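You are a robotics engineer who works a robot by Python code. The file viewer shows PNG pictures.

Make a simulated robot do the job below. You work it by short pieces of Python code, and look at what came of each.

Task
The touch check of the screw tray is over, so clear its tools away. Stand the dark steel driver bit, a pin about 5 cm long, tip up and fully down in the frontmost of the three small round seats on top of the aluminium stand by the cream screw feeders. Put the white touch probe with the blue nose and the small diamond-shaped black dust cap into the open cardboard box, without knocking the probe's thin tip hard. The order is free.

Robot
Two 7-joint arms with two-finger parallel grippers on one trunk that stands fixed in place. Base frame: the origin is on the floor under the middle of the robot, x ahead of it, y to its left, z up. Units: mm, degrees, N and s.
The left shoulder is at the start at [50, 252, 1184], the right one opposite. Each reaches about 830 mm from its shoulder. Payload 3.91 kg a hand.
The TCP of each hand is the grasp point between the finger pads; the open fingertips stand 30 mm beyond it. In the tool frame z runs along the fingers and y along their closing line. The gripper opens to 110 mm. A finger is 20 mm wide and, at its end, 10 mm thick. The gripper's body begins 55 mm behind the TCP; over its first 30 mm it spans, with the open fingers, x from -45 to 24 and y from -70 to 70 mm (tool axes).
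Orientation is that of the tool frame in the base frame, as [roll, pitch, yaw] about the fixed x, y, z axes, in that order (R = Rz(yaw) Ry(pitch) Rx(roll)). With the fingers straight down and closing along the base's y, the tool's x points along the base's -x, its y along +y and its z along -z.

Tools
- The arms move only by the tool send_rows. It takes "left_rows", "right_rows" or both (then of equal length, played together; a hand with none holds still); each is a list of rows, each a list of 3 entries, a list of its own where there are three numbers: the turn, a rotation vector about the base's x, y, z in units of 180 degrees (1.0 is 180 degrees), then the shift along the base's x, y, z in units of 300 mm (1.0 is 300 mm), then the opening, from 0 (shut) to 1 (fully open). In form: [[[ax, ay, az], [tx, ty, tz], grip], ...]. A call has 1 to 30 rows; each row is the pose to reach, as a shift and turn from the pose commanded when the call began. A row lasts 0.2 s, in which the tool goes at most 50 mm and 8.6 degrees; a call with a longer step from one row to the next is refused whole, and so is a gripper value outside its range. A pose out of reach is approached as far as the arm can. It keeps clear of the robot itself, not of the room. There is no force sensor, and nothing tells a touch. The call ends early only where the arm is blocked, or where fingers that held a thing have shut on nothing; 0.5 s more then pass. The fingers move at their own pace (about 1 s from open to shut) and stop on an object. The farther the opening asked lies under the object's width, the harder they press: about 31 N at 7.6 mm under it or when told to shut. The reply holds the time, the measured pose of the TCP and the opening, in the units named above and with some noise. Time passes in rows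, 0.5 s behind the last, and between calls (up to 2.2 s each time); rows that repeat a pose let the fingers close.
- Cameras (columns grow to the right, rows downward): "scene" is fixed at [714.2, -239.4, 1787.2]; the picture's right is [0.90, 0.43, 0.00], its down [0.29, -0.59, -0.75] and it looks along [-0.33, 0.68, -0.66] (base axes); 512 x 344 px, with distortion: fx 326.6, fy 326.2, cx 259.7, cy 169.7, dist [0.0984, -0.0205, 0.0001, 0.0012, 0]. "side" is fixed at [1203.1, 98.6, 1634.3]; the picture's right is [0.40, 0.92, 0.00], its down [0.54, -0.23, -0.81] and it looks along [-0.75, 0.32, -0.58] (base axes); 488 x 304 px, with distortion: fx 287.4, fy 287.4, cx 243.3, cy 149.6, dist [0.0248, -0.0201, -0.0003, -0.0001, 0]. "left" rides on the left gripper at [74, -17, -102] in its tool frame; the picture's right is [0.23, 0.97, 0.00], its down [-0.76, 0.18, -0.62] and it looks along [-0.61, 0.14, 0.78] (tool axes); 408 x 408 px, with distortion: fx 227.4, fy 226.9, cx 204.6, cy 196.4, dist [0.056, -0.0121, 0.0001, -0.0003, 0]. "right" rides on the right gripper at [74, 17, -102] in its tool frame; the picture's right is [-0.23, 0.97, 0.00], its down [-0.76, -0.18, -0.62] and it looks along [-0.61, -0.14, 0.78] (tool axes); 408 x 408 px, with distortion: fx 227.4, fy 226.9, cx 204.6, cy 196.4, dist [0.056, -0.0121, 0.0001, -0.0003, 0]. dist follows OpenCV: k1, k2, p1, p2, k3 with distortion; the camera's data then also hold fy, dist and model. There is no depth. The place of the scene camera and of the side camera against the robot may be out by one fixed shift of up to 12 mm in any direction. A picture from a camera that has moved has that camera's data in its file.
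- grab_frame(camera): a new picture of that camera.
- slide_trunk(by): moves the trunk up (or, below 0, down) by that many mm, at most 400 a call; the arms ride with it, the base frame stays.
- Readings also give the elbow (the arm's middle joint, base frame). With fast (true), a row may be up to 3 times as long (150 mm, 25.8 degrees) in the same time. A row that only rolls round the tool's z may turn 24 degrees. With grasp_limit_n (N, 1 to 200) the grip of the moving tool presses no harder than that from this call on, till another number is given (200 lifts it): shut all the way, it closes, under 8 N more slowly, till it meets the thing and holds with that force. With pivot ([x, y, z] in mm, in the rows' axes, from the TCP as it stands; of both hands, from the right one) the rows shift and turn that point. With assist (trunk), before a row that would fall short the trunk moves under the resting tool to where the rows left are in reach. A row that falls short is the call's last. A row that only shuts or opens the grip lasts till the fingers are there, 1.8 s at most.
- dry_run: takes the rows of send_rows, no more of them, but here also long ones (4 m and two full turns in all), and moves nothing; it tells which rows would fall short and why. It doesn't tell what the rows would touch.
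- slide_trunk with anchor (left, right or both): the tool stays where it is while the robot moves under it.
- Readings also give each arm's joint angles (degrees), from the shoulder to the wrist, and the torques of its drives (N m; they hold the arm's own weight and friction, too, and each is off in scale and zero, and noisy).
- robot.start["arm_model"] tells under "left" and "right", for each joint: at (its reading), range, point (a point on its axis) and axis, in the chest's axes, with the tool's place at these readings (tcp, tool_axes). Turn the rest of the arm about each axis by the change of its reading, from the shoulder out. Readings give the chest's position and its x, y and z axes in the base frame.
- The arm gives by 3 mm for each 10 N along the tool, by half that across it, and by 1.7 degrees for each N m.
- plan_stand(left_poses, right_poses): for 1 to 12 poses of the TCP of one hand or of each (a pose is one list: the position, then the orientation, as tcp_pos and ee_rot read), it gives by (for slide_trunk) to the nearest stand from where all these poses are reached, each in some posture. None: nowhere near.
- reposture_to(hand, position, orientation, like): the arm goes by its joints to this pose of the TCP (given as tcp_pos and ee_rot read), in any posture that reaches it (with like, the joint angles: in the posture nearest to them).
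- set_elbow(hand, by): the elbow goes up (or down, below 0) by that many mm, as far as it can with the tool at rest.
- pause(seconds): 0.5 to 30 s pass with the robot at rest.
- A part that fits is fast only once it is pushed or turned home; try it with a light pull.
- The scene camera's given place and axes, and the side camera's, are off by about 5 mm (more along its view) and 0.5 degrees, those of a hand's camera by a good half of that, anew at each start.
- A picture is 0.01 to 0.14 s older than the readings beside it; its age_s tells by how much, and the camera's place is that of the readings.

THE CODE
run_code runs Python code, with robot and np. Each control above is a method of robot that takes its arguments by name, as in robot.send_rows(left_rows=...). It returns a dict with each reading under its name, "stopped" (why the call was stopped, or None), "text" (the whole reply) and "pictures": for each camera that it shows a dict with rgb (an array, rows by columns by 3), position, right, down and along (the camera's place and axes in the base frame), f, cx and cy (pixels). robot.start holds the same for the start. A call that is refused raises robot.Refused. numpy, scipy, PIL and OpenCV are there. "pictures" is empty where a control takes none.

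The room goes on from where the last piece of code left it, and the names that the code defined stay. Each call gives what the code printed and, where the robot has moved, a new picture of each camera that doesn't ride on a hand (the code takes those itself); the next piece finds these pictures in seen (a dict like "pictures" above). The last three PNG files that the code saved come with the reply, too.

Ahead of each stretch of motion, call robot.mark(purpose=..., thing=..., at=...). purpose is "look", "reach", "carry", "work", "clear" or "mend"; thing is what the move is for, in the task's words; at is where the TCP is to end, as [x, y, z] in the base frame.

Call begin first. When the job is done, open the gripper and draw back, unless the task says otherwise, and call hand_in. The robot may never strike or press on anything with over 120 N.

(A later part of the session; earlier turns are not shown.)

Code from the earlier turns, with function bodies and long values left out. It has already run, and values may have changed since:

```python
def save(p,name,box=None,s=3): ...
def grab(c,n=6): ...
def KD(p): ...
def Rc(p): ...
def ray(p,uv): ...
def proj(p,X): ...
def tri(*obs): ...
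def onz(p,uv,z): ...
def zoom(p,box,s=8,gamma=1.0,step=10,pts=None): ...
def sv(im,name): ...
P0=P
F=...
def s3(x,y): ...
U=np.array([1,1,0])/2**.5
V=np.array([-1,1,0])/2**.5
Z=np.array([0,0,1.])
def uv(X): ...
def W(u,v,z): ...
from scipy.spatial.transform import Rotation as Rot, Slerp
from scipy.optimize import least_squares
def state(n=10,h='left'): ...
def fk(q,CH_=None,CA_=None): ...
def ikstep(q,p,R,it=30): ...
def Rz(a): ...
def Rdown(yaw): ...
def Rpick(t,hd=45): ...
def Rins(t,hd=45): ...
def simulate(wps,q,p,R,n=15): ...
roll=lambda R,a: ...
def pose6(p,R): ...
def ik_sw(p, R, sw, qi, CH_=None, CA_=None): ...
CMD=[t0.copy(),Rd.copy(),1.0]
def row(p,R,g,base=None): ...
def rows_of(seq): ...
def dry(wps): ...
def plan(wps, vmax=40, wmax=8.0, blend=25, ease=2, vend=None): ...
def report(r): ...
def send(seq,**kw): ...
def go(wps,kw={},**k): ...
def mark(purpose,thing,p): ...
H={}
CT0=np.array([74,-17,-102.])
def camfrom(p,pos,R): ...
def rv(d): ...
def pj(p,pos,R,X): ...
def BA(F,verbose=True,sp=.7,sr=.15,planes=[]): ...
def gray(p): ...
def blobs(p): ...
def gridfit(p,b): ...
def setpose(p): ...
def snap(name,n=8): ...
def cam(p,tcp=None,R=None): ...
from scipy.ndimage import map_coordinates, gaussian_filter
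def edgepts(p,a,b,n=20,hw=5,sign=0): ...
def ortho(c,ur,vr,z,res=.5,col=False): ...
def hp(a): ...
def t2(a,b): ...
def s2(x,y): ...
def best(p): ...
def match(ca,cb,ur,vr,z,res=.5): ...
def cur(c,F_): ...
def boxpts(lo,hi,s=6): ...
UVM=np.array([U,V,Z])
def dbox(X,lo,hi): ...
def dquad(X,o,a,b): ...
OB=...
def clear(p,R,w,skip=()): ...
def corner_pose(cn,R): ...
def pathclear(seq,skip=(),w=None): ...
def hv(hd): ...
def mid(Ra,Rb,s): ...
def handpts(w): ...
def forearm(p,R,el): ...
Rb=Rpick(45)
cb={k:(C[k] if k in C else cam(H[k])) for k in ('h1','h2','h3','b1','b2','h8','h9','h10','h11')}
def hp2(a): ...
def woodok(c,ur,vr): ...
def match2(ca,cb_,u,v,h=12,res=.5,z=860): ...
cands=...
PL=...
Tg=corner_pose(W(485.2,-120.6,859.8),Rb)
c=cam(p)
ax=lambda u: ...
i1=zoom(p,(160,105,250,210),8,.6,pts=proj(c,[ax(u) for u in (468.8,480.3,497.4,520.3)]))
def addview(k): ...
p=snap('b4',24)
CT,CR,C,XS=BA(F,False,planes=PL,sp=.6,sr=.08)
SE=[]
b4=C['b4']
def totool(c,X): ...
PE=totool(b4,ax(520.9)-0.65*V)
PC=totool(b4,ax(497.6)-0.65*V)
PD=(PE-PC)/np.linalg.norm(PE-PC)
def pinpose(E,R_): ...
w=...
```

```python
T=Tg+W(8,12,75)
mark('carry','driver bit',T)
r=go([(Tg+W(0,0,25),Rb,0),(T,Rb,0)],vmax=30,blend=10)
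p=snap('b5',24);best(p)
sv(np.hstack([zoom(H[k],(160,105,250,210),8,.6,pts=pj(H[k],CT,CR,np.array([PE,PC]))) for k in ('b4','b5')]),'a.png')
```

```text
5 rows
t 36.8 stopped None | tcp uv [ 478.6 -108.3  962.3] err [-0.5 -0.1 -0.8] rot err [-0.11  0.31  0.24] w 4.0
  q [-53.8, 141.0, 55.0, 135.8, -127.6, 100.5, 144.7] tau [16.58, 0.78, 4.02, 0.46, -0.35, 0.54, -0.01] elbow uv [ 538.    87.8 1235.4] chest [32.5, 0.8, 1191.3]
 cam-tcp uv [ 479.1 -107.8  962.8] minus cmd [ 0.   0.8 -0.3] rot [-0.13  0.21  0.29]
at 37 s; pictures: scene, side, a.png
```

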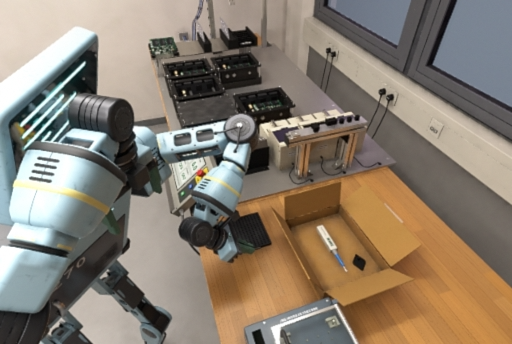

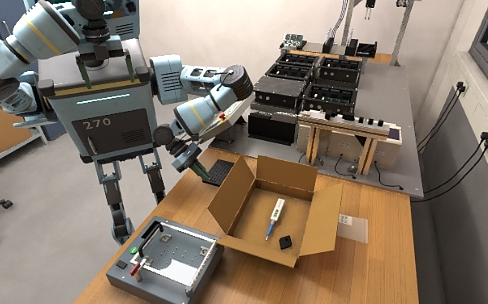

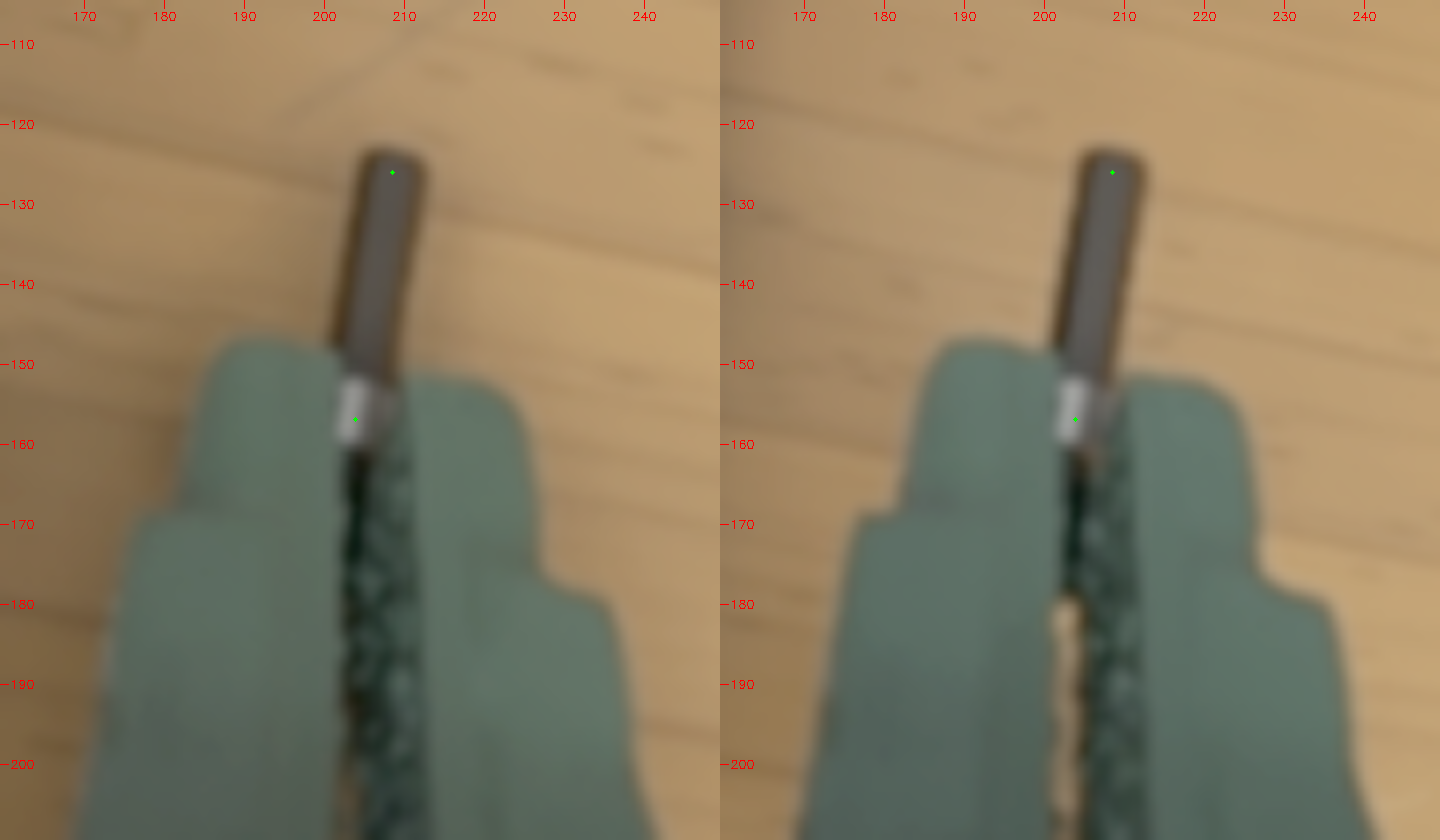

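```python
OB['stand']=lambda X:dbox(X,(745,198,858),(1072,250,1120));OB['feed']=lambda X:dbox(X,(715,250,858),(1110,470,1075));OB['hmi']=lambda X:dbox(X,(280,160,858),(490,470,1060))
HELD={'held':np.array([PE-s*PD for s in range(0,53,4)])}
Ri=Rins(49.6,52)
T=pinpose(SE[0]+W(-35,-75,35),Ri)
w=[(W(525,-60,1090),roll(Rb,35),0),(W(720,50,1170),roll(Rpick(47,48),112),0),(T,Ri,0)]
seq=plan(w,vmax=40,wmax=8.0,blend=35,ease=2);print(len(seq),pathclear(seq,w=5))
assert pathclear(seq,w=5)[0][0]>20
mark('carry','driver bit',T)
r=send(seq)
p=snap('s1',24);best(p);c=cam(p)
sv(zoom(p,(0,0,408,270),3,.7,step=20,pts=proj(c,SE)),'a.png')
q=proj(c,SE[0])[0].astype(int);sv(zoom(p,(q[0]-45,q[1]-40,q[0]+45,q[1]+50),11,.45,pts=proj(c,SE)),'b.png')
sv(np.hstack([zoom(H[k],(160,105,250,210),8,.6,pts=pj(H[k],CT,CR,np.array([PE,PC]))) for k in ('b5','s1')]),'c.png')
```

```text
24 ((35.7, 'held', 'flap'), 3)
24 rows
t 42.1 stopped None | tcp uv [ 910.5  144.4 1197.7] err [-0.9 -1.7 -1.3] rot err [ 0.32 -0.25 -0.  ] w 4.0
  q [-20.9, 117.0, 41.3, 54.9, -96.6, 65.0, -139.6] tau [14.79, 13.97, 4.67, -1.9, -0.24, -0.56, -0.02] elbow uv [ 509.4  251.9 1295.3] chest [32.5, 0.8, 1191.2]
 cam-tcp uv [ 912.3  145.  1199.8] minus cmd [0.  0.1 0.8] rot [ 0.26 -0.35  0.06]
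at 42 s; pictures: scene, side, a.png, b.png, c.png
```

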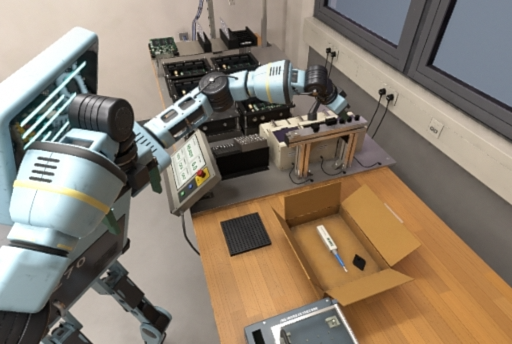

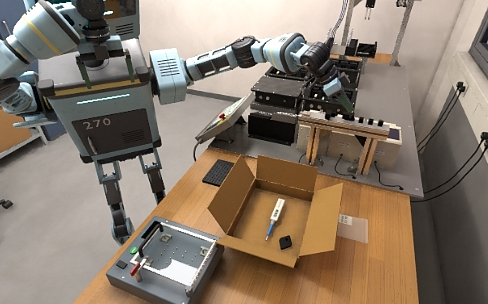

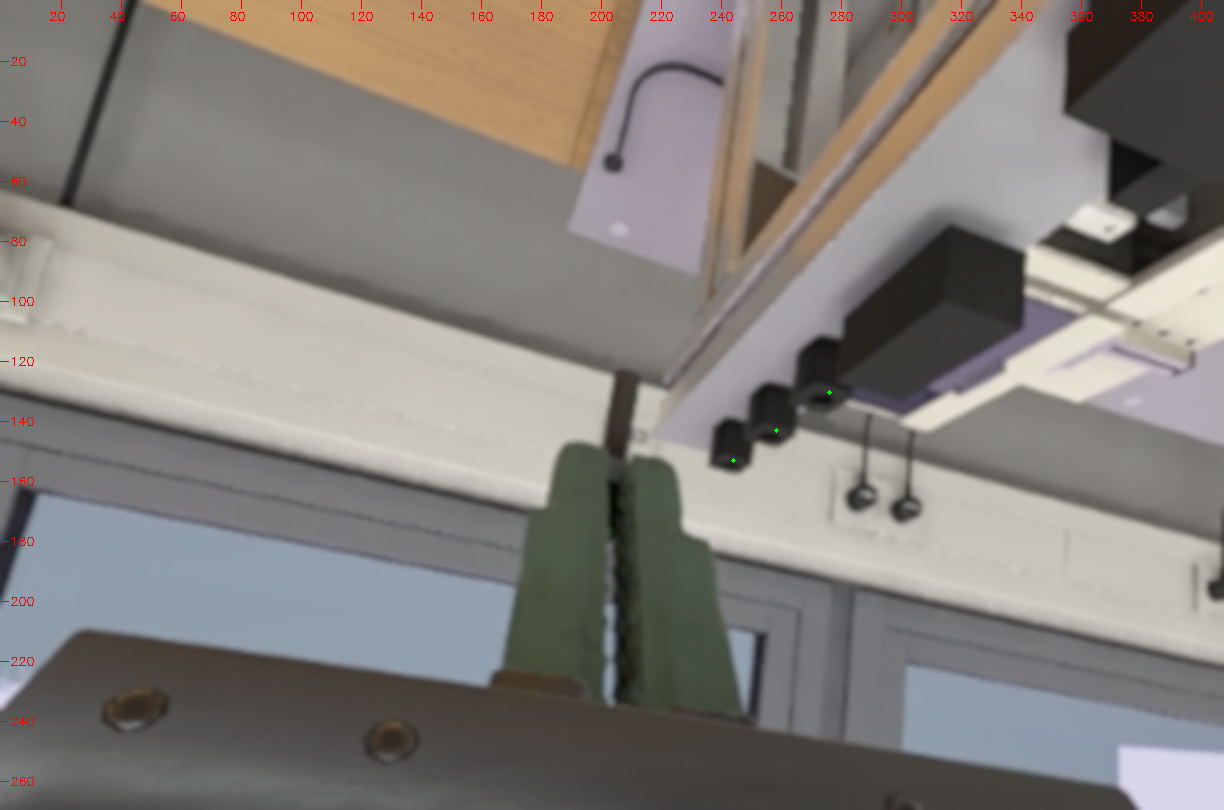

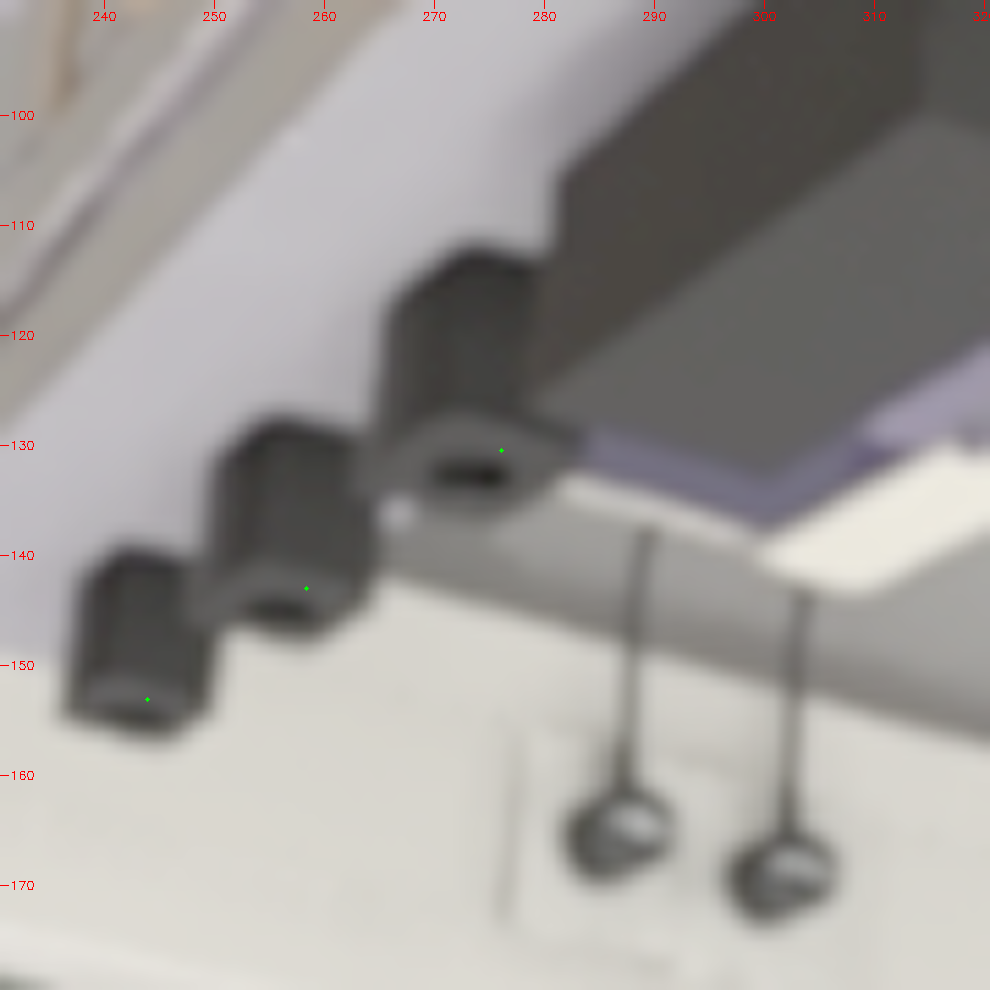

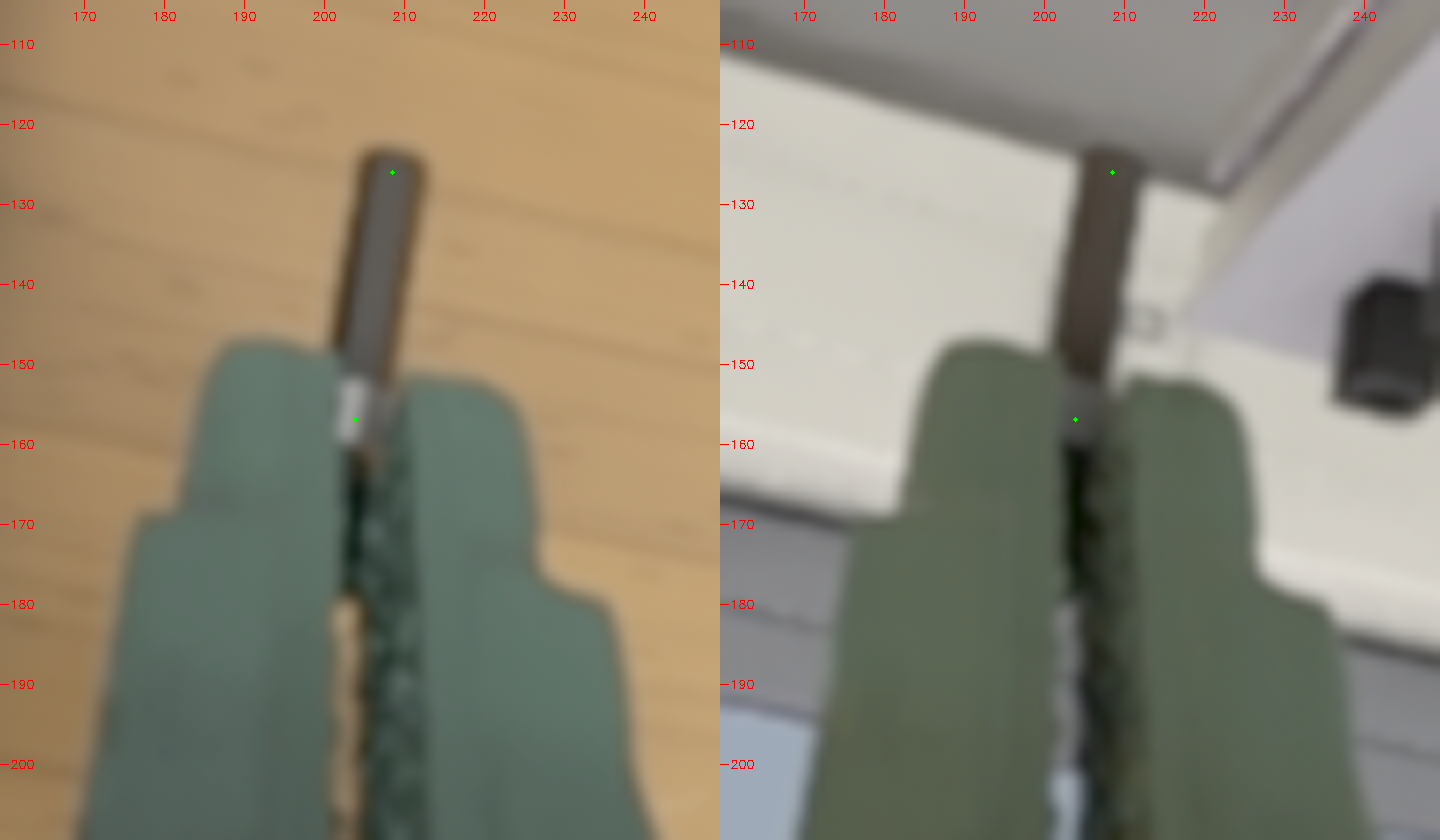

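```python
c1=cam(H['s1']);o,d=ray(c1,(273,132.4));S=o+d*((SE[0]-o)@d);print(uv(S))
T=pinpose(S+14*Z,Ri)
mark('carry','driver bit',T)
r=go([(T+W(-8,-18,8),Ri,0),(T,Ri,0)],vmax=25,blend=8)
p=snap('s2',32);best(p);c=cam(p)
sv(zoom(p,(0,0,408,270),3,.7,step=20,pts=proj(c,[S])),'a.png')
sv(zoom(p,(165,70,255,165),11,.45,pts=proj(c,[S])),'b.png')
F2={c:grab(c,32) for c in ['scene','side']}
sv(np.hstack([zoom(F2['scene'],(322,92,362,132),16,.6),zoom(F2['side'],(342,92,382,132),16,.6)]),'c.png')
```

```text
[ 972.8  221.4 1113.6]
6 rows
t 43.8 stopped None | tcp uv [ 950.9  216.4 1179.5] err [ 2.3 -0.1 -0. ] rot err [ 0.36 -0.19  0.17] w 4.0
  q [-32.2, 118.9, 44.7, 32.0, -83.8, 58.7, -159.5] tau [15.88, 11.28, 3.0, -1.6, -0.22, -0.49, -0.02] elbow uv [ 520.1  230.2 1273.1] chest [32.7, 0.8, 1191.2]
 cam-tcp uv [ 950.6  216.9 1179. ] minus cmd [ 1.2 -1.2 -0.6] rot [ 0.23 -0.34  0.16]
at 44 s; pictures: scene, side, a.png, b.png, c.png
```

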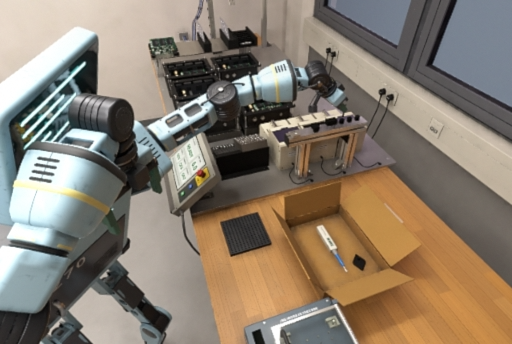

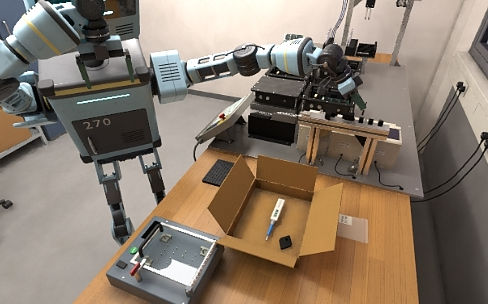

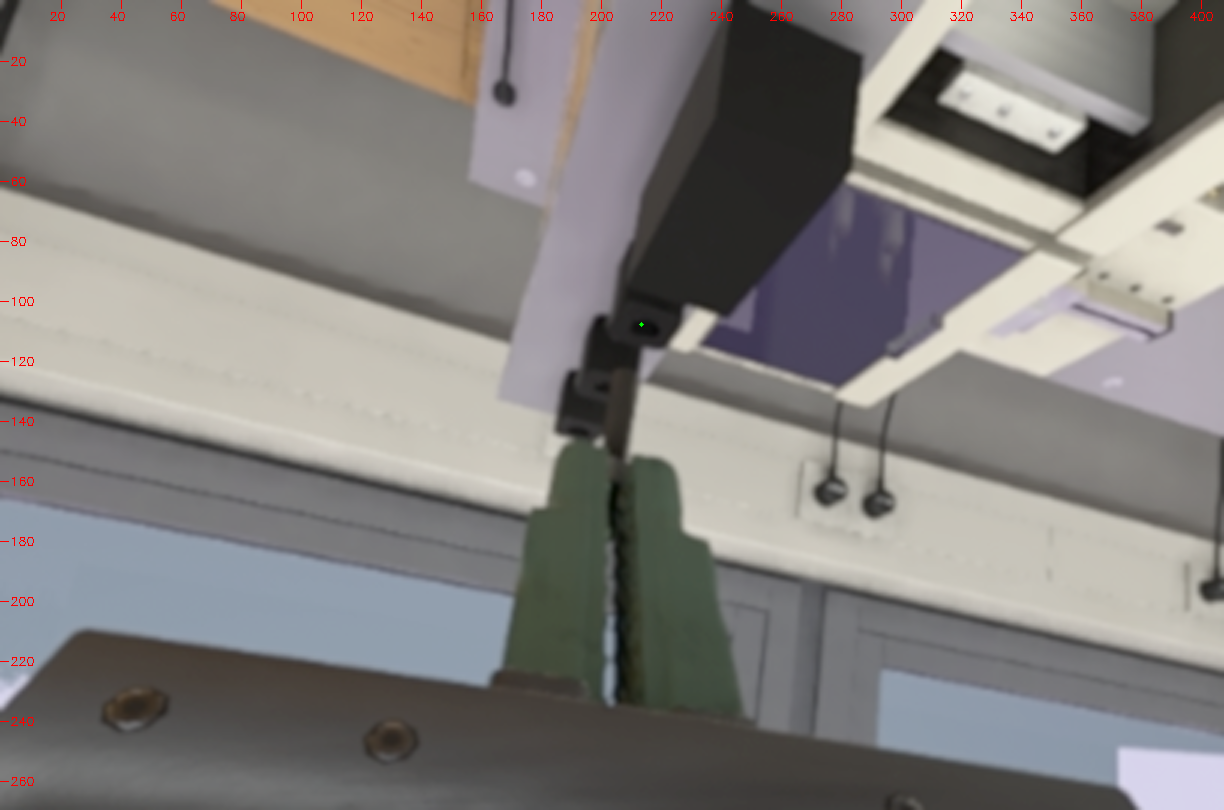

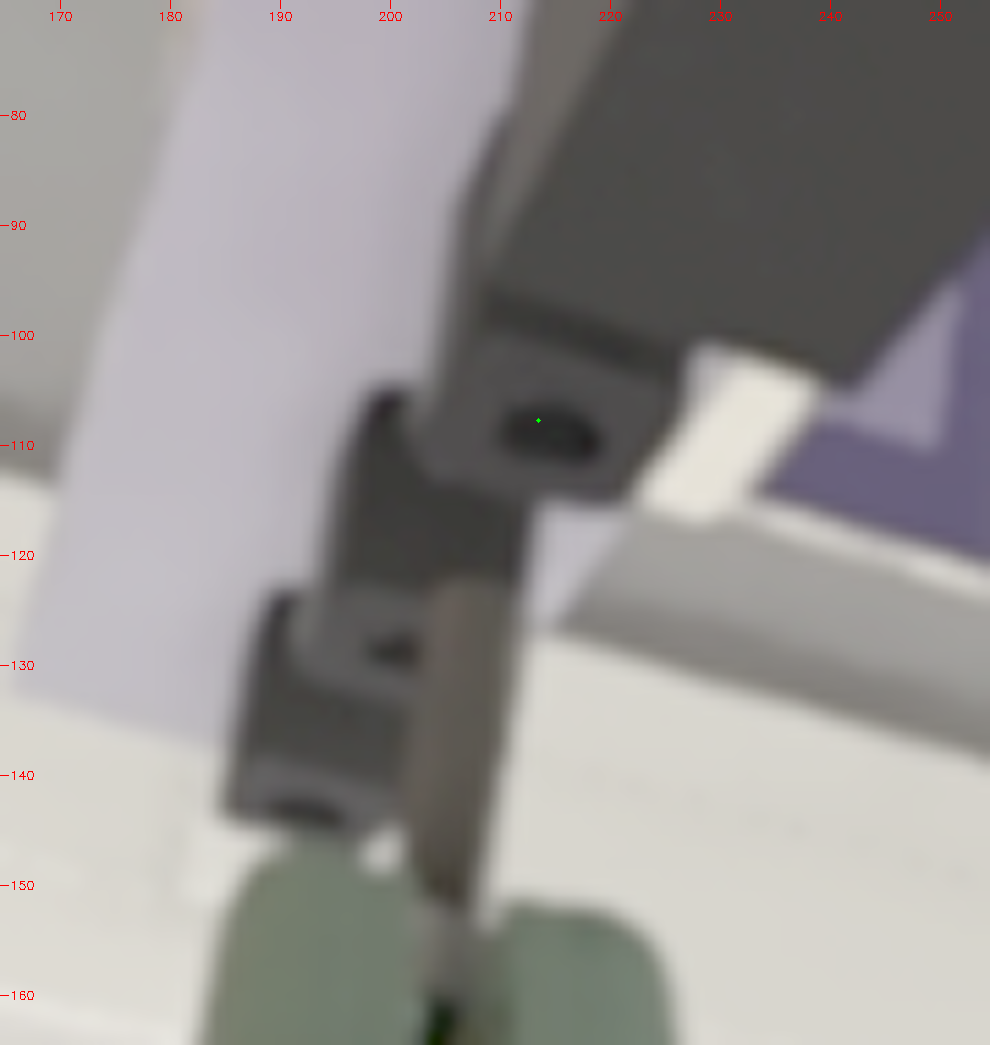

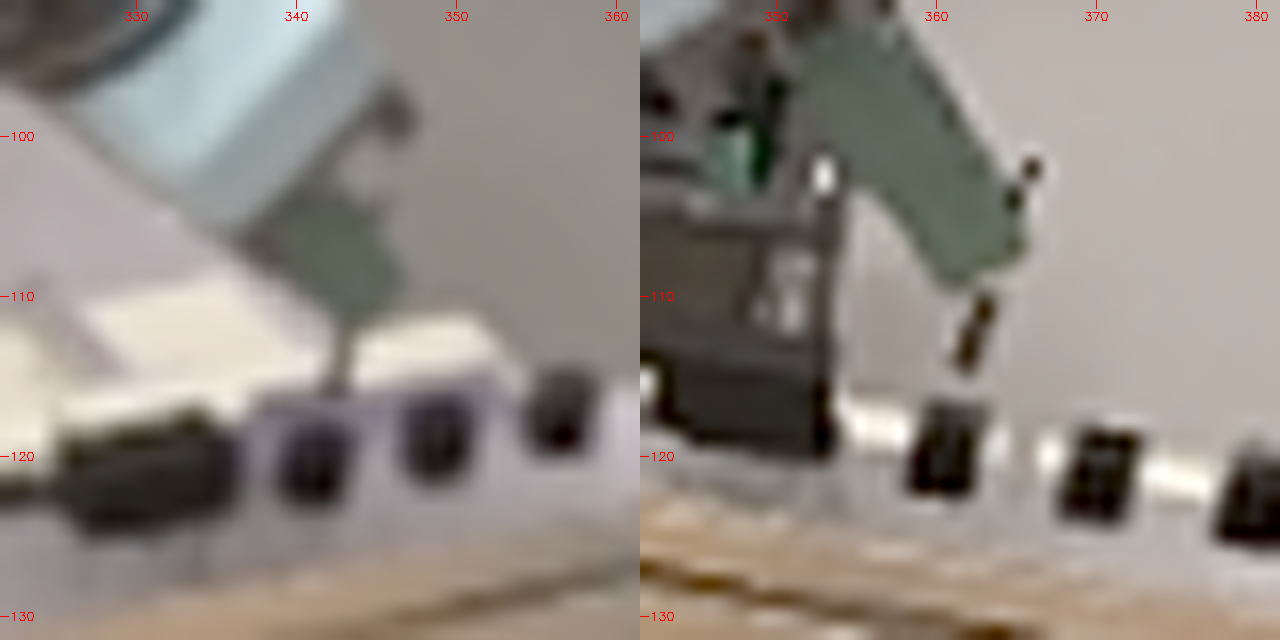

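```python
def centroid(p,c,rx,ry,sign=-1,ang=0):
    g=gray(p);c=np.array(c,float)
    for it in range(5):
        xx,yy=np.meshgrid(np.arange(-10,10.01,.25),np.arange(-10,10.01,.25));a=np.radians(ang)
        rr=np.hypot((xx*np.cos(a)+yy*np.sin(a))/rx,(-xx*np.sin(a)+yy*np.cos(a))/ry)
        v=sign*map_coordinates(g,[c[1]+yy,c[0]+xx],order=3);bg=np.median(v[(rr>.9)&(rr<1.05)]);pk=v[rr<.7].max()
        w=np.clip((v-bg)/(pk-bg)-.3,0,.3)*(rr<1);c=c+np.array([(w*xx).sum(),(w*yy).sum()])/w.sum()
    return tuple(c.round(2))
s1,s2_=H['s1'],H['s2']
N={'hole1':dict(s1=centroid(s1,(273,132.5),5.5,2.8,-1,8),s2=centroid(s2_,(214.4,109),7,4.3,-1,13)),
'plug1':dict(s1=centroid(s1,(286.8,165.2),7,7),s2=centroid(s2_,(276.3,163.3),7.5,7.5)),
'plug2':dict(s1=centroid(s1,(301.5,169.2),7,7),s2=centroid(s2_,(292.3,167),7.5,7.5)),
'cplug':dict(s1=centroid(s1,(204,53.7),5,5),s2=centroid(s2_,(167.8,30.3),6,6)),
'pscrew':dict(s1=centroid(s1,(205.7,75.8),5,5,1),s2=centroid(s2_,(174.5,58.7),6,6,1)),
'pscrew2':dict(s1=centroid(s1,(377,133.5),6,4,1),s2=centroid(s2_,(370.5,127),6,4,1)),
'hole3':dict(s1=(242.7,154.3),s2=(192.3,143.2)),
'fs1':dict(s1=centroid(s1,(387.6,110),2.5,2.5),s2=centroid(s2_,(377.8,95.5),3,3)),
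'fs2':dict(s1=centroid(s1,(396.6,113.3),2.5,2.5),s2=centroid(s2_,(388.7,99.3),3,3)),
}
for k,v in N.items():
    X,e=tri(*[(cam(H[c]),u) for c,u in v.items()]);print(k,{a:np.array(b).tolist() for a,b in v.items()},uv(X),e)
N['plug1'].update(scene=s3(1170,293),side=s3(1456,407));N['plug2'].update(scene=s3(1146,275))
del N['plug1']['side']
N['cplug'].update(scene=centroid(P0['scene'],(379,163),2.5,2.5),side=centroid(P0['side'],s3(1203,563),2.5,2.5))
N['pscrew'].update(scene=centroid(P0['scene'],s3(1163,475),3,2.5,1),side=centroid(P0['side'],s3(1251,567),3,2.5,1))
F.update(N)
CT,CR,C,XS=BA(F,False,planes=PL,sp=.45,sr=.06)
print(CT-CT0)
for n in N: print(n,uv(XS[n]),{c:(proj(C[c],XS[n])[0]-u).round(1).tolist() for c,u in F[n].items()})
for k in ('s1','s2'): print(k,uv(C[k]['tcp']-H[k]['cmd'][0]),uv(H[k]['tcp']-H[k]['cmd'][0]),np.degrees(Rot.from_matrix(C[k]['R']@H[k]['cmd'][1].T).as_rotvec()).round(2))
print('table',XS['scr1'][2],'pin end at pick',uv(C['b4']['tcp']+C['b4']['R']@PE),'proj',pj(H['b4'],CT,CR,np.array([PE,PC])))
E=C['s2']['tcp']+C['s2']['R']@PE;print('pin end',uv(E),'dir',(UVM@C['s2']['R']@PD).round(3),'hole-pin',uv(XS['hole1']-E))
pts=[E-s*(C['s2']['R']@PD) for s in (0,10,20,41,52)]+[XS['hole1'],XS['hole1']-18*Z]
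sv(np.hstack([zoom(F2['scene'],(330,98,355,128),28,.6,pts=proj(C['scene'],pts)),zoom(F2['side'],(350,98,375,128),28,.6,pts=proj(C['side'],pts))]),'c.png')
print(gray(F2['side'])[100:125,356:370].round().astype(int))
```

```text
hole1 {'s1': [273.45, 132.67], 's2': [214.69, 108.99]} [ 974.7  223.1 1112.7] [0.2, 0.2]
plug1 {'s1': [286.44, 164.52], 's2': [276.1, 162.32]} [1587.   664.7  853.7] [0.1, 0.1]
plug2 {'s1': [301.24, 168.36], 's2': [292.02, 166.42]} [1591.   741.3  851.7] [0.0, 0.0]
cplug {'s1': [204.22, 53.35], 's2': [167.76, 30.01]} [1174.4  174.7  868.7] [0.3, 0.3]
pscrew {'s1': [205.89, 75.98], 's2': [174.77, 58.81]} [1231.4  195.7  867.3] [0.0, 0.0]
pscrew2 {'s1': [377.25, 133.44], 's2': [370.63, 126.89]} [1251.2  715.2  850.2] [0.4, 0.4]
hole3 {'s1': [242.7, 154.3], 's2': [192.3, 143.2]} [1041.5  222.8 1112.1] [0.4, 0.4]
fs1 {'s1': [387.06, 110.82], 's2': [377.64, 95.85]} [1065.9  494.   953.3] [0.2, 0.2]
fs2 {'s1': [396.1, 114.65], 's2': [388.48, 100.16]} [1062.2  509.7  958. ] [0.4, 0.4]
[ 0.60288285  0.46392703 -1.10316209]
hole1 [ 972.9  222.4 1113.8] {'s1': [-0.0, 0.0], 's2': [0.0, -0.0]}
plug1 [1560.1  647.6  866.5] {'s1': [0.0, 0.0], 's2': [-0.0, 0.0], 'scene': [0.0, 0.1]}
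plug2 [1555.3  715.4  868.9] {'s1': [0.1, 0.1], 's2': [0.0, 0.1], 'scene': [0.1, 0.3]}
cplug [1169.9  174.7  872.7] {'s1': [0.0, 0.2], 's2': [0.0, -0.1], 'scene': [0.1, -0.1], 'side': [-0.0, 0.1]}
pscrew [1226.7  195.5  870.8] {'s1': [0.0, -0.1], 's2': [-0.0, -0.0], 'scene': [0.0, -0.3], 'side': [0.1, -0.0]}
pscrew2 [1235.   695.3  863.7] {'s1': [0.1, -0.1], 's2': [-0.1, 0.1]}
hole3 [1039.3  222.2 1113.1] {'s1': [-0.0, 0.2], 's2': [0.0, -0.1]}
fs1 [1059.3  485.9  960. ] {'s1': [-0.0, 0.0], 's2': [0.0, -0.0]}
fs2 [1055.6  501.1  964.6] {'s1': [0.1, -0.1], 's2': [-0.1, 0.1]}
s1 [-0.7 -0.2 -0.2] [-0.7 -0.3 -0.4] [ 0.29 -0.26  0.05]
s2 [ 1.7 -1.2 -0.9] [ 1.7 -1.  -0.7] [ 0.28 -0.26  0.12]
table 858.9160466184806 pin end at pick [ 521.  -120.5  860.7] proj [[208.62427874 126.06495172]
 [204.00113508 156.88660685]]
pin end [ 974.8  220.3 1126.8] dir [ 0.008 -0.001 -1.   ] hole-pin [ -1.9   2.1 -13. ]
[[ 50  50  51  51  52  46  58 135 153 147 147 146 146 145]
 [ 51  52  50  50  51  50  51  70 144 156 150 151 146 145]
 [ 50  50  50  49  49  49  41  46 112 143  18 151 146 145]
 [ 53  47  49  50  49  50  48  51  69  66  94 154 146 145]
 [100  46  47  52  51  51  49  53  50  11 150 149 145 144]
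 [144 103  44  48  53  51  49  51  55  49 146 147 144 143]
 [142 144  84  46  53  54  52  53  52  55 124 146 144 142]
 [135 135 127  54  49  54  53  52  50  38 111 144 142 141]
 [128 132 127  95  52  52  52  47  58  89 139 141 140 140]
 [113 117 119 121  69  44  51  97 121 144 140 138 137 138]
 [111 111 114 119 109  90  87  42  93 132 134 135 136 138]
 [109 108 111 116 118 129  95   8  89 138 134 134 135 136]
 [108 107 110 112 115 127  35  38 121 134 132 132 133 134]
 [105 105 109 111 116 119  10  61 134 130 130 130 132 133]
 [107 106 107 111 115  66  12  87 130 127 128 129 130 131]
 [105 105 110 113 119 111  68 120 124 125 126 127 128 129]
 [ 94  97 105 104 100 115 124 124 125 123 124 126 127 129]
 [167 162 132  81  27  35  46  64 115 121 122 123 127 134]
 [233 233 216  70  15  17  24  56 139 118 116 121 119  89]
 [188 207 209  28   3  11   4  96 199 120 115 186 130  37]
 [101  99  85   2   8   5   6 124 178 116 128 248 151  27]
 [109 113  59   1   7   3   7 105 128 119 118 175  80   2]
 [114 117  57   2   3   0  12 114 120 104 115 120  36   4]
 [110 117 117 116 117  70  91 122 122 113 127 111  20   1]
 [110 113 113 116 116 112 119 115 120 122 125 117  57  40]]
at 44 s; pictures: c.png
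```

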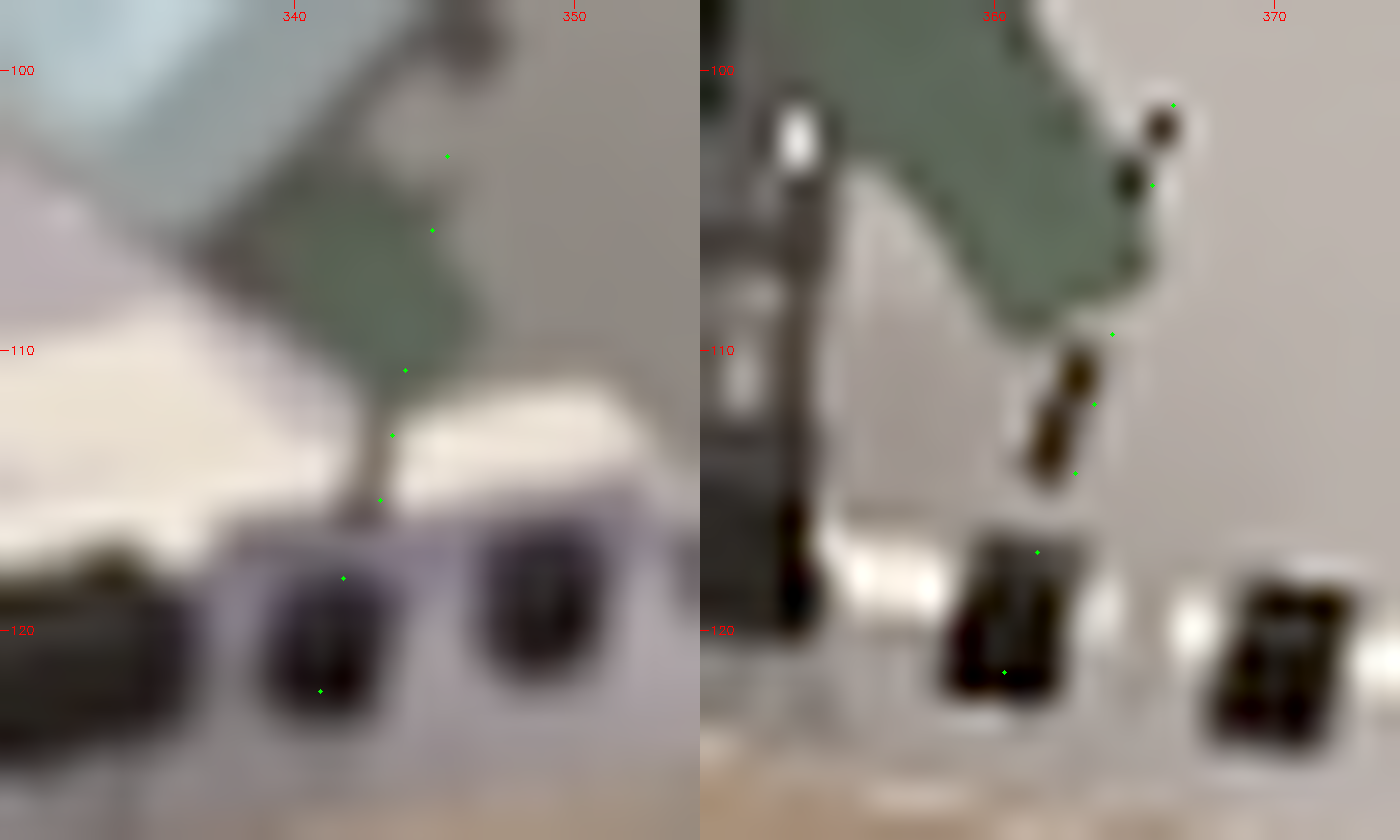

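```python
def reg(pa,pb,c,rx,ry,ch=0):
    xx,yy=np.meshgrid(np.arange(-rx,rx+.1,.5)+c[0],np.arange(-ry,ry+.1,.5)+c[1])
    a=map_coordinates(pa['rgb'][...,ch].astype(float),[yy,xx],order=3);gb=pb['rgb'][...,ch].astype(float)
    r=least_squares(lambda x:(x[2]*map_coordinates(gb,[yy+x[1],xx+x[0]],order=3)+x[3]-a).ravel(),[.3,-.3,1,0],diff_step=None);return r.x[:2].round(2)
print('end',reg(H['b3'],H['b4'],(207.5,126),7,6),'shank',reg(H['b3'],H['b4'],(205.5,140),7,3),'collar top',reg(H['b3'],H['b4'],(204,152),2,3,2),'collar bot',reg(H['b3'],H['b4'],(203,161),1.5,3,2),'table',reg(H['b3'],H['b4'],(230,115),12,12))
print('b4->b5 end',reg(H['b4'],H['b5'],(208.5,126),7,6),'collar',reg(H['b4'],H['b5'],(204,156),2,7,2))
for nm,dv in (('up',Z),('u',U),('v',V)):
    dt=C['b4']['R'].T@dv;print(nm,(pj(H['b4'],CT,CR,np.array([PE,PC])+dt)-pj(H['b4'],CT,CR,np.array([PE,PC]))).round(2).tolist())
a=gray(F2['scene']);b=gray(P0['scene'])
print((a[110:118,339:347]/b[110:118,339:347]).round(2))
print(b[115:126,336:347].round().astype(int));print(a[115:126,336:347].round().astype(int))
for c in ('scene','side'):
    q=proj(C[c],[XS['hole1'],XS['hole1']+U,XS['hole1']+V,XS['hole1']+Z,E]);print(c,q[0],(q[1:4]-q[0]).round(3).tolist(),q[4])
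```

```text
end [ 0.8  -1.09] shank [0.06 2.65] collar top [ 0.3  -0.57] collar bot [ 0.38 -0.68] table [-0.06 -0.36]
b4->b5 end [ 0.2  -0.19] collar [-0.07 -0.11]
up [[0.25, -0.58], [0.23, -0.4]]
u [[0.22, -1.33], [0.23, -1.39]]
v [[-1.37, -0.31], [-1.41, -0.29]]
[[0.9  0.6  0.43 0.4  0.5  0.55 0.56 0.68]
 [1.03 0.91 0.74 0.51 0.41 0.51 0.68 0.87]
 [1.   1.02 1.   0.76 0.4  0.56 0.91 0.95]
 [0.96 0.99 1.01 0.76 0.37 0.69 0.94 0.94]
 [0.96 0.97 0.95 0.61 0.34 0.74 0.93 0.94]
 [0.96 0.96 0.95 0.59 0.51 0.89 0.94 0.93]
 [0.97 0.98 0.96 0.65 0.71 0.94 0.96 0.97]
 [1.01 1.01 1.01 0.96 1.01 1.01 1.01 1.02]]
[[220 218 216 208 195 177 150 148 208 205 185]
 [223 180 133 116 107  94  77  79 120 117 108]
 [200 137  77  66  65  67  71  77  85  84  80]
 [ 99  85  77  71  56  45  44  60  79  89  82]
 [ 40  65  83  61  35  26  24  36  69 107  92]
 [ 23  60  86  48  21  20  16  29  84 128  95]
 [ 24  75 104  48  13  10   5  34  99 134 113]
 [ 29  80 100  49  12   4   4  47 116 137 135]
 [ 44  92 112  84  48  37  42  76 129 136 136]
 [ 81 112 124 119 106 103 108 122 134 131 131]
 [108 116 122 127 128 125 128 135 135 131 130]]
[[211 210 208 200 188 168  88  75 184 192 173]
 [214 173 129 113 104  91  50  56 113 113 104]
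 [195 134  76  66  65  68  69  77  86  85  82]
 [ 96  84  78  71  52  42  38  56  79  89  82]
 [ 33  64  85  60  28  18  15  27  64  99  86]
 [ 19  57  83  46  16  13   9  24  74 113  85]
 [ 17  51  69  32   8   8   4  28  85 116  98]
 [ 19  53  65  31   8   4   3  39  97 112 109]
 [ 30  64  77  57  31  22  27  59 102 107 107]
 [ 59  79  86  83  71  66  71  90 103 101 101]
 [ 86  86  85  90  86  80  85  97 100  98  98]]
scene [341.75904571 118.1523425 ] [[0.236, -0.05], [-0.134, -0.135], [0.045, -0.226]] [343.07526287 115.37021013]
side [361.53823827 117.21994079] [[0.291, 0.049], [0.017, -0.127], [0.066, -0.241]] [362.91662021 114.41143667]
at 44 s; pictures: none, as the robot has not moved
```

```python
# pin centre line in the picture
pl=edgepts(H['b5'],(204.2,128),(201.6,144),9,2.5);pr_=edgepts(H['b5'],(212.3,129),(209.8,145),9,2.5);m=(pl+pr_)/2;co=np.polyfit(m[:,1],m[:,0],1);print(co,np.polyval(co,[126,157]),np.linalg.norm(pl-pr_,axis=1).mean())
pl=edgepts(H['s1'],(204.2,129),(201.6,144),9,2.5);pr_=edgepts(H['s1'],(212.3,130),(209.8,145),9,2.5);m=(pl+pr_)/2;co2=np.polyfit(m[:,1],m[:,0],1);print(co2,np.polyval(co2,[126,157]),np.linalg.norm(pl-pr_,axis=1).mean())
co=(co+co2)/2
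b4=C['b4']
PE=totool(b4,ax(520.9)+1.5*Z+.25*U);PC=totool(b4,ax(497.6)+.55*Z+.2*U)
for P_ in (PE,PC):
    for it in range(4):
        q=pj(H['b4'],CT,CR,P_)[0];P_[1]+=(np.polyval(co,q[1])-q[0])/1.42
PD=(PE-PC)/np.linalg.norm(PE-PC);print(PE,PC,PD,np.degrees(np.arctan2(PD[2],PD[0])),pj(H['b4'],CT,CR,np.array([PE,PC])))
e1=np.cross(PD,[0,1,0]);print('near rim of end',pj(H['b4'],CT,CR,np.array([PE+2.7*e1,PE-2.7*e1])),'seen',edgepts(H['b5'],(208.5,122.9),(209.5,123.1),2,2.5),edgepts(H['s1'],(208.5,122.9),(209.5,123.1),2,2.5))
c2=C['s2'];E=c2['tcp']+c2['R']@PE;print('hole-pin',uv(XS['hole1']-E),(UVM@c2['R']@PD).round(3))
o,d=ray(c2,F['hole1']['s2']);HOLE=o+d*((E@U+0.55-o@U)/(d@U));print(uv(HOLE),(UVM@(HOLE-E)).round(2))
for a,b in [((341,108.5),(284,53)),((341.5,84),(287,18)),((300,133),(241,104.7)),((308,143.5),(288,135.5)),((218,143.5),(165.6,132)),((370,80.5),(351.5,51)),((236,155),(184.5,144)),((397.5,121),(390.5,109.5))]:
    X,e=tri((C['s1'],a),(c2,b));print(b,uv(X),e)
```

```text
[ -0.17184325 230.31322208] [208.66097308 203.33383245] 8.932888133604788
[ -0.17064988 229.99615697] [208.49427246 203.20412627] 8.72716439049311
[16.86794377  0.25351058 53.9551155 ] [ 1.0364818  -0.06374044 36.76846028] [0.67745147 0.01357564 0.73544218] 47.35032469447196 [[208.76583817 124.90090976]
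 [203.38024945 156.35023253]]
near rim of end [[208.06901116 126.61271253]
 [209.48631235 123.13059762]] seen [[208.46077677 123.09611614]
 [209.47058258 123.2470871 ]] [[208.52941742 122.7529129 ]
 [209.53922323 122.90388386]]
hole-pin [ -0.4   2.4 -13. ] [-0.034  0.009 -0.999]
[ 973.9  222.6 1113.2] [  0.55   2.68 -13.55]
(284, 53) [ 904.4  230.7 1124.9] [0.3, 0.3]
(287, 18) [ 906.4  231.8 1104.6] [0.0, 0.0]
(241, 104.7) [ 944.5  230.6 1124.8] [0.1, 0.1]
(288, 135.5) [1140.6  399.7 1010.1] [0.1, 0.1]
(165.6, 132) [1065.7  196.1 1095.8] [1.0, 1.0]
(351.5, 51) [986.8 356.6 999.5] [0.4, 0.4]
(184.5, 144) [1044.3  215.4 1114. ] [0.1, 0.1]
(390.5, 109.5) [1088.2  551.6  945. ] [0.1, 0.1]
at 44 s; pictures: none, as the robot has not moved
```

```python
def aligned(Rreal,Ereal,Etarget):
    d=Rreal@PD;a=np.cross(d,-Z);Rc_=Rot.from_rotvec(a).as_matrix()
    Ecmd=CMD[0]+CMD[1]@PE;Rn=Rc_@CMD[1]
    return Ecmd+(Etarget-Ereal)-Rn@PE,Rn
T,Rn=aligned(c2['R'],E,HOLE+4*Z)
mark('carry','driver bit',T)
r=send([(T+4*Z,Rn,0),(T,Rn,0)])
p=snap('s3',32);best(p)
# landmarks for tracking the hand camera
LM=[]
for a,b in [((341,108.5),(284,53)),((341.5,84),(287,18)),((300,133),(241,104.7)),((308,143.5),(288,135.5)),((218,143.5),(165.6,132)),((370,80.5),(351.5,51)),((236,155),(184.5,144)),((397.5,121),(390.5,109.5))]:
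    X,e=tri((C['s1'],a),(c2,b));o,d=ray(c2,b);LM.append((b,o+d*((X-o)@d),4))
for n in ('plug1','plug2','cplug','pscrew','pscrew2','fs1'): LM.append((tuple(proj(c2,XS[n])[0]),XS[n],6))
o,d=ray(c2,(221.5,115));LM.append(((221.5,115),o+d*(HOLE[2]-o[2])/d[2],3))
LM.append((F['hole1']['s2'],HOLE,5))
def track(k,skip=()):
    p=H[k];c=cam(p);ga=gray(H['s2']);gb=gray(p);obs=[]
    for i,(b,X,h) in enumerate(LM):
        q=proj(c,X)[0]
        if i in skip or q.min()<6 or q.max()>402: continue
        xx,yy=np.meshgrid(np.arange(-h,h+.1,.5),np.arange(-h,h+.1,.5));a=map_coordinates(ga,[yy+b[1],xx+b[0]],order=1)
        r=least_squares(lambda x:(x[2]*map_coordinates(gb,[yy+x[1],xx+x[0]],order=1)+x[3]-a).ravel(),[q[0],q[1],1,0],diff_step=1e-4)
        if np.sqrt(2*r.cost/a.size)/a.std()<.3: obs.append((i,X,r.x[:2]))
    X=np.array([o[1] for o in obs]);Q=np.array([o[2] for o in obs])
    def pose(x): R_=rv(x[3:])@p['R'];return p['tcp']+x[:3],R_
    def f(x):
        t,R_=pose(x);return np.r_[((pj(p,t+R_@CT,R_@CR,X)-Q)/.15).ravel(),x[:3]/.6,x[3:]/.1]
    r=least_squares(f,np.zeros(6),loss='soft_l1');t,R_=pose(r.x)
    print('res',{o[0]:e for o,e in zip(obs,(r.fun[:-6].reshape(-1,2)*.15).round(1).tolist())},'corr',r.x.round(2))
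    c=cam(p,t,R_);c['tcp']=t;c['R']=R_;C[k]=c;E=t+R_@PE
    print('hole-pin',(UVM@(HOLE-E)).round(2),'dir',(UVM@R_@PD).round(3),'real-cmd end',(UVM@(E-p['cmd'][0]-p['cmd'][1]@PE)).round(2))
    return c,E
c3,E3=track('s3')
def view(k,c): return zoom(H[k],(180,95,245,165),14,.42,pts=np.r_[proj(c,[HOLE]),pj(H[k],CT,CR,np.array([PE,PC]))])
sv(view('s3',c3),'b.png')
F3={c:grab(c,32) for c in ['scene','side']}
sv(np.hstack([zoom(F3['scene'],(330,100,355,128),24,.6),zoom(F3['side'],(350,100,375,128),24,.6)]),'c.png')
print(gray(F3['side'])[102:123,356:370].round().astype(int))
```

```text
2 rows
t 44.7 stopped None | tcp uv [ 949.2  221.3 1168.1] err [ 0.7  0.8 -1.1] rot err [ 0.19 -0.14  0.04] w 4.0
  q [-28.8, 115.3, 42.5, 39.1, -87.8, 55.9, -154.8] tau [15.3, 12.85, 3.6, -1.47, -0.26, -0.5, -0.01] elbow uv [ 520.3  253.9 1267.4] chest [32.4, 0.8, 1191.2]
 cam-tcp uv [ 948.6  222.3 1167.6] minus cmd [ 0.5  1.  -1.7] rot [ 0.16 -0.19  0.22]
res {1: [0.1, 0.0], 3: [-0.3, -0.1], 4: [-0.1, 0.1], 5: [-0.1, 0.1], 6: [-0.2, -0.0], 7: [0.6, -0.5], 8: [0.0, 0.1], 9: [0.1, 0.0], 10: [0.1, 0.0], 11: [0.1, -0.1], 12: [-0.0, -0.0], 13: [-0.2, 0.0]} corr [ 0.8  -0.35  0.83  0.04 -0.   -0.03]
hole-pin [ 0.49 -1.04 -4.41] dir [-0.002  0.    -1.   ] real-cmd end [ 1.52 -0.06 -0.38]
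[[ 52  53  53  52  63  58 156 152 147 146 144 145 145 145]
 [ 52  49  52  52  54  43  78 147 146 131 147 144 144 144]
 [ 50  49  51  51  49  46  45  91 106 101 148 144 144 144]
 [ 49  49  51  51  50  51  51  50  41 104 149 143 143 143]
 [ 47  50  51  50  53  53  57  53  52 137 148 142 142 142]
 [102  55  48  56  56  52  57  57  41 111 146 141 140 140]
 [119  87  48  56  56  54  59  57  52 103 144 139 139 139]
 [110 110  69  53  57  56  57  56  44 101 141 137 137 138]
 [109 107 103  57  56  58  55  51  77 133 138 136 136 138]
 [107 104 109  87  57  61  57  91 130 136 134 134 134 135]
 [105 104 107 107  97 103  33  55 126 131 132 132 133 134]
 [105 103 106 110 113 106   7  46 130 129 129 131 132 132]
 [105 102 105 109 116  63  11  87 130 126 127 128 130 131]
 [103 102 106 109 118  44  18 127 126 123 124 127 128 129]
 [ 92  95 102 101  92  30  40 133 125 122 123 124 127 129]
 [161 157 130  77  22  12  30  67 116 123 122 124 127 134]
 [224 225 209  64   9  14  13  52 138 118 116 120 119  88]
 [182 199 202  27   5   9   3  96 199 121 115 186 129  34]
 [101  98  84   1   8   7   6 124 177 117 129 248 151  26]
 [109 112  58   1   7   3   7 103 124 116 118 169  78   2]
 [115 115  57   2   3   0  12 111 115 102 113 112  33   2]]
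at 45 s; pictures: scene, side, b.png, c.png
```

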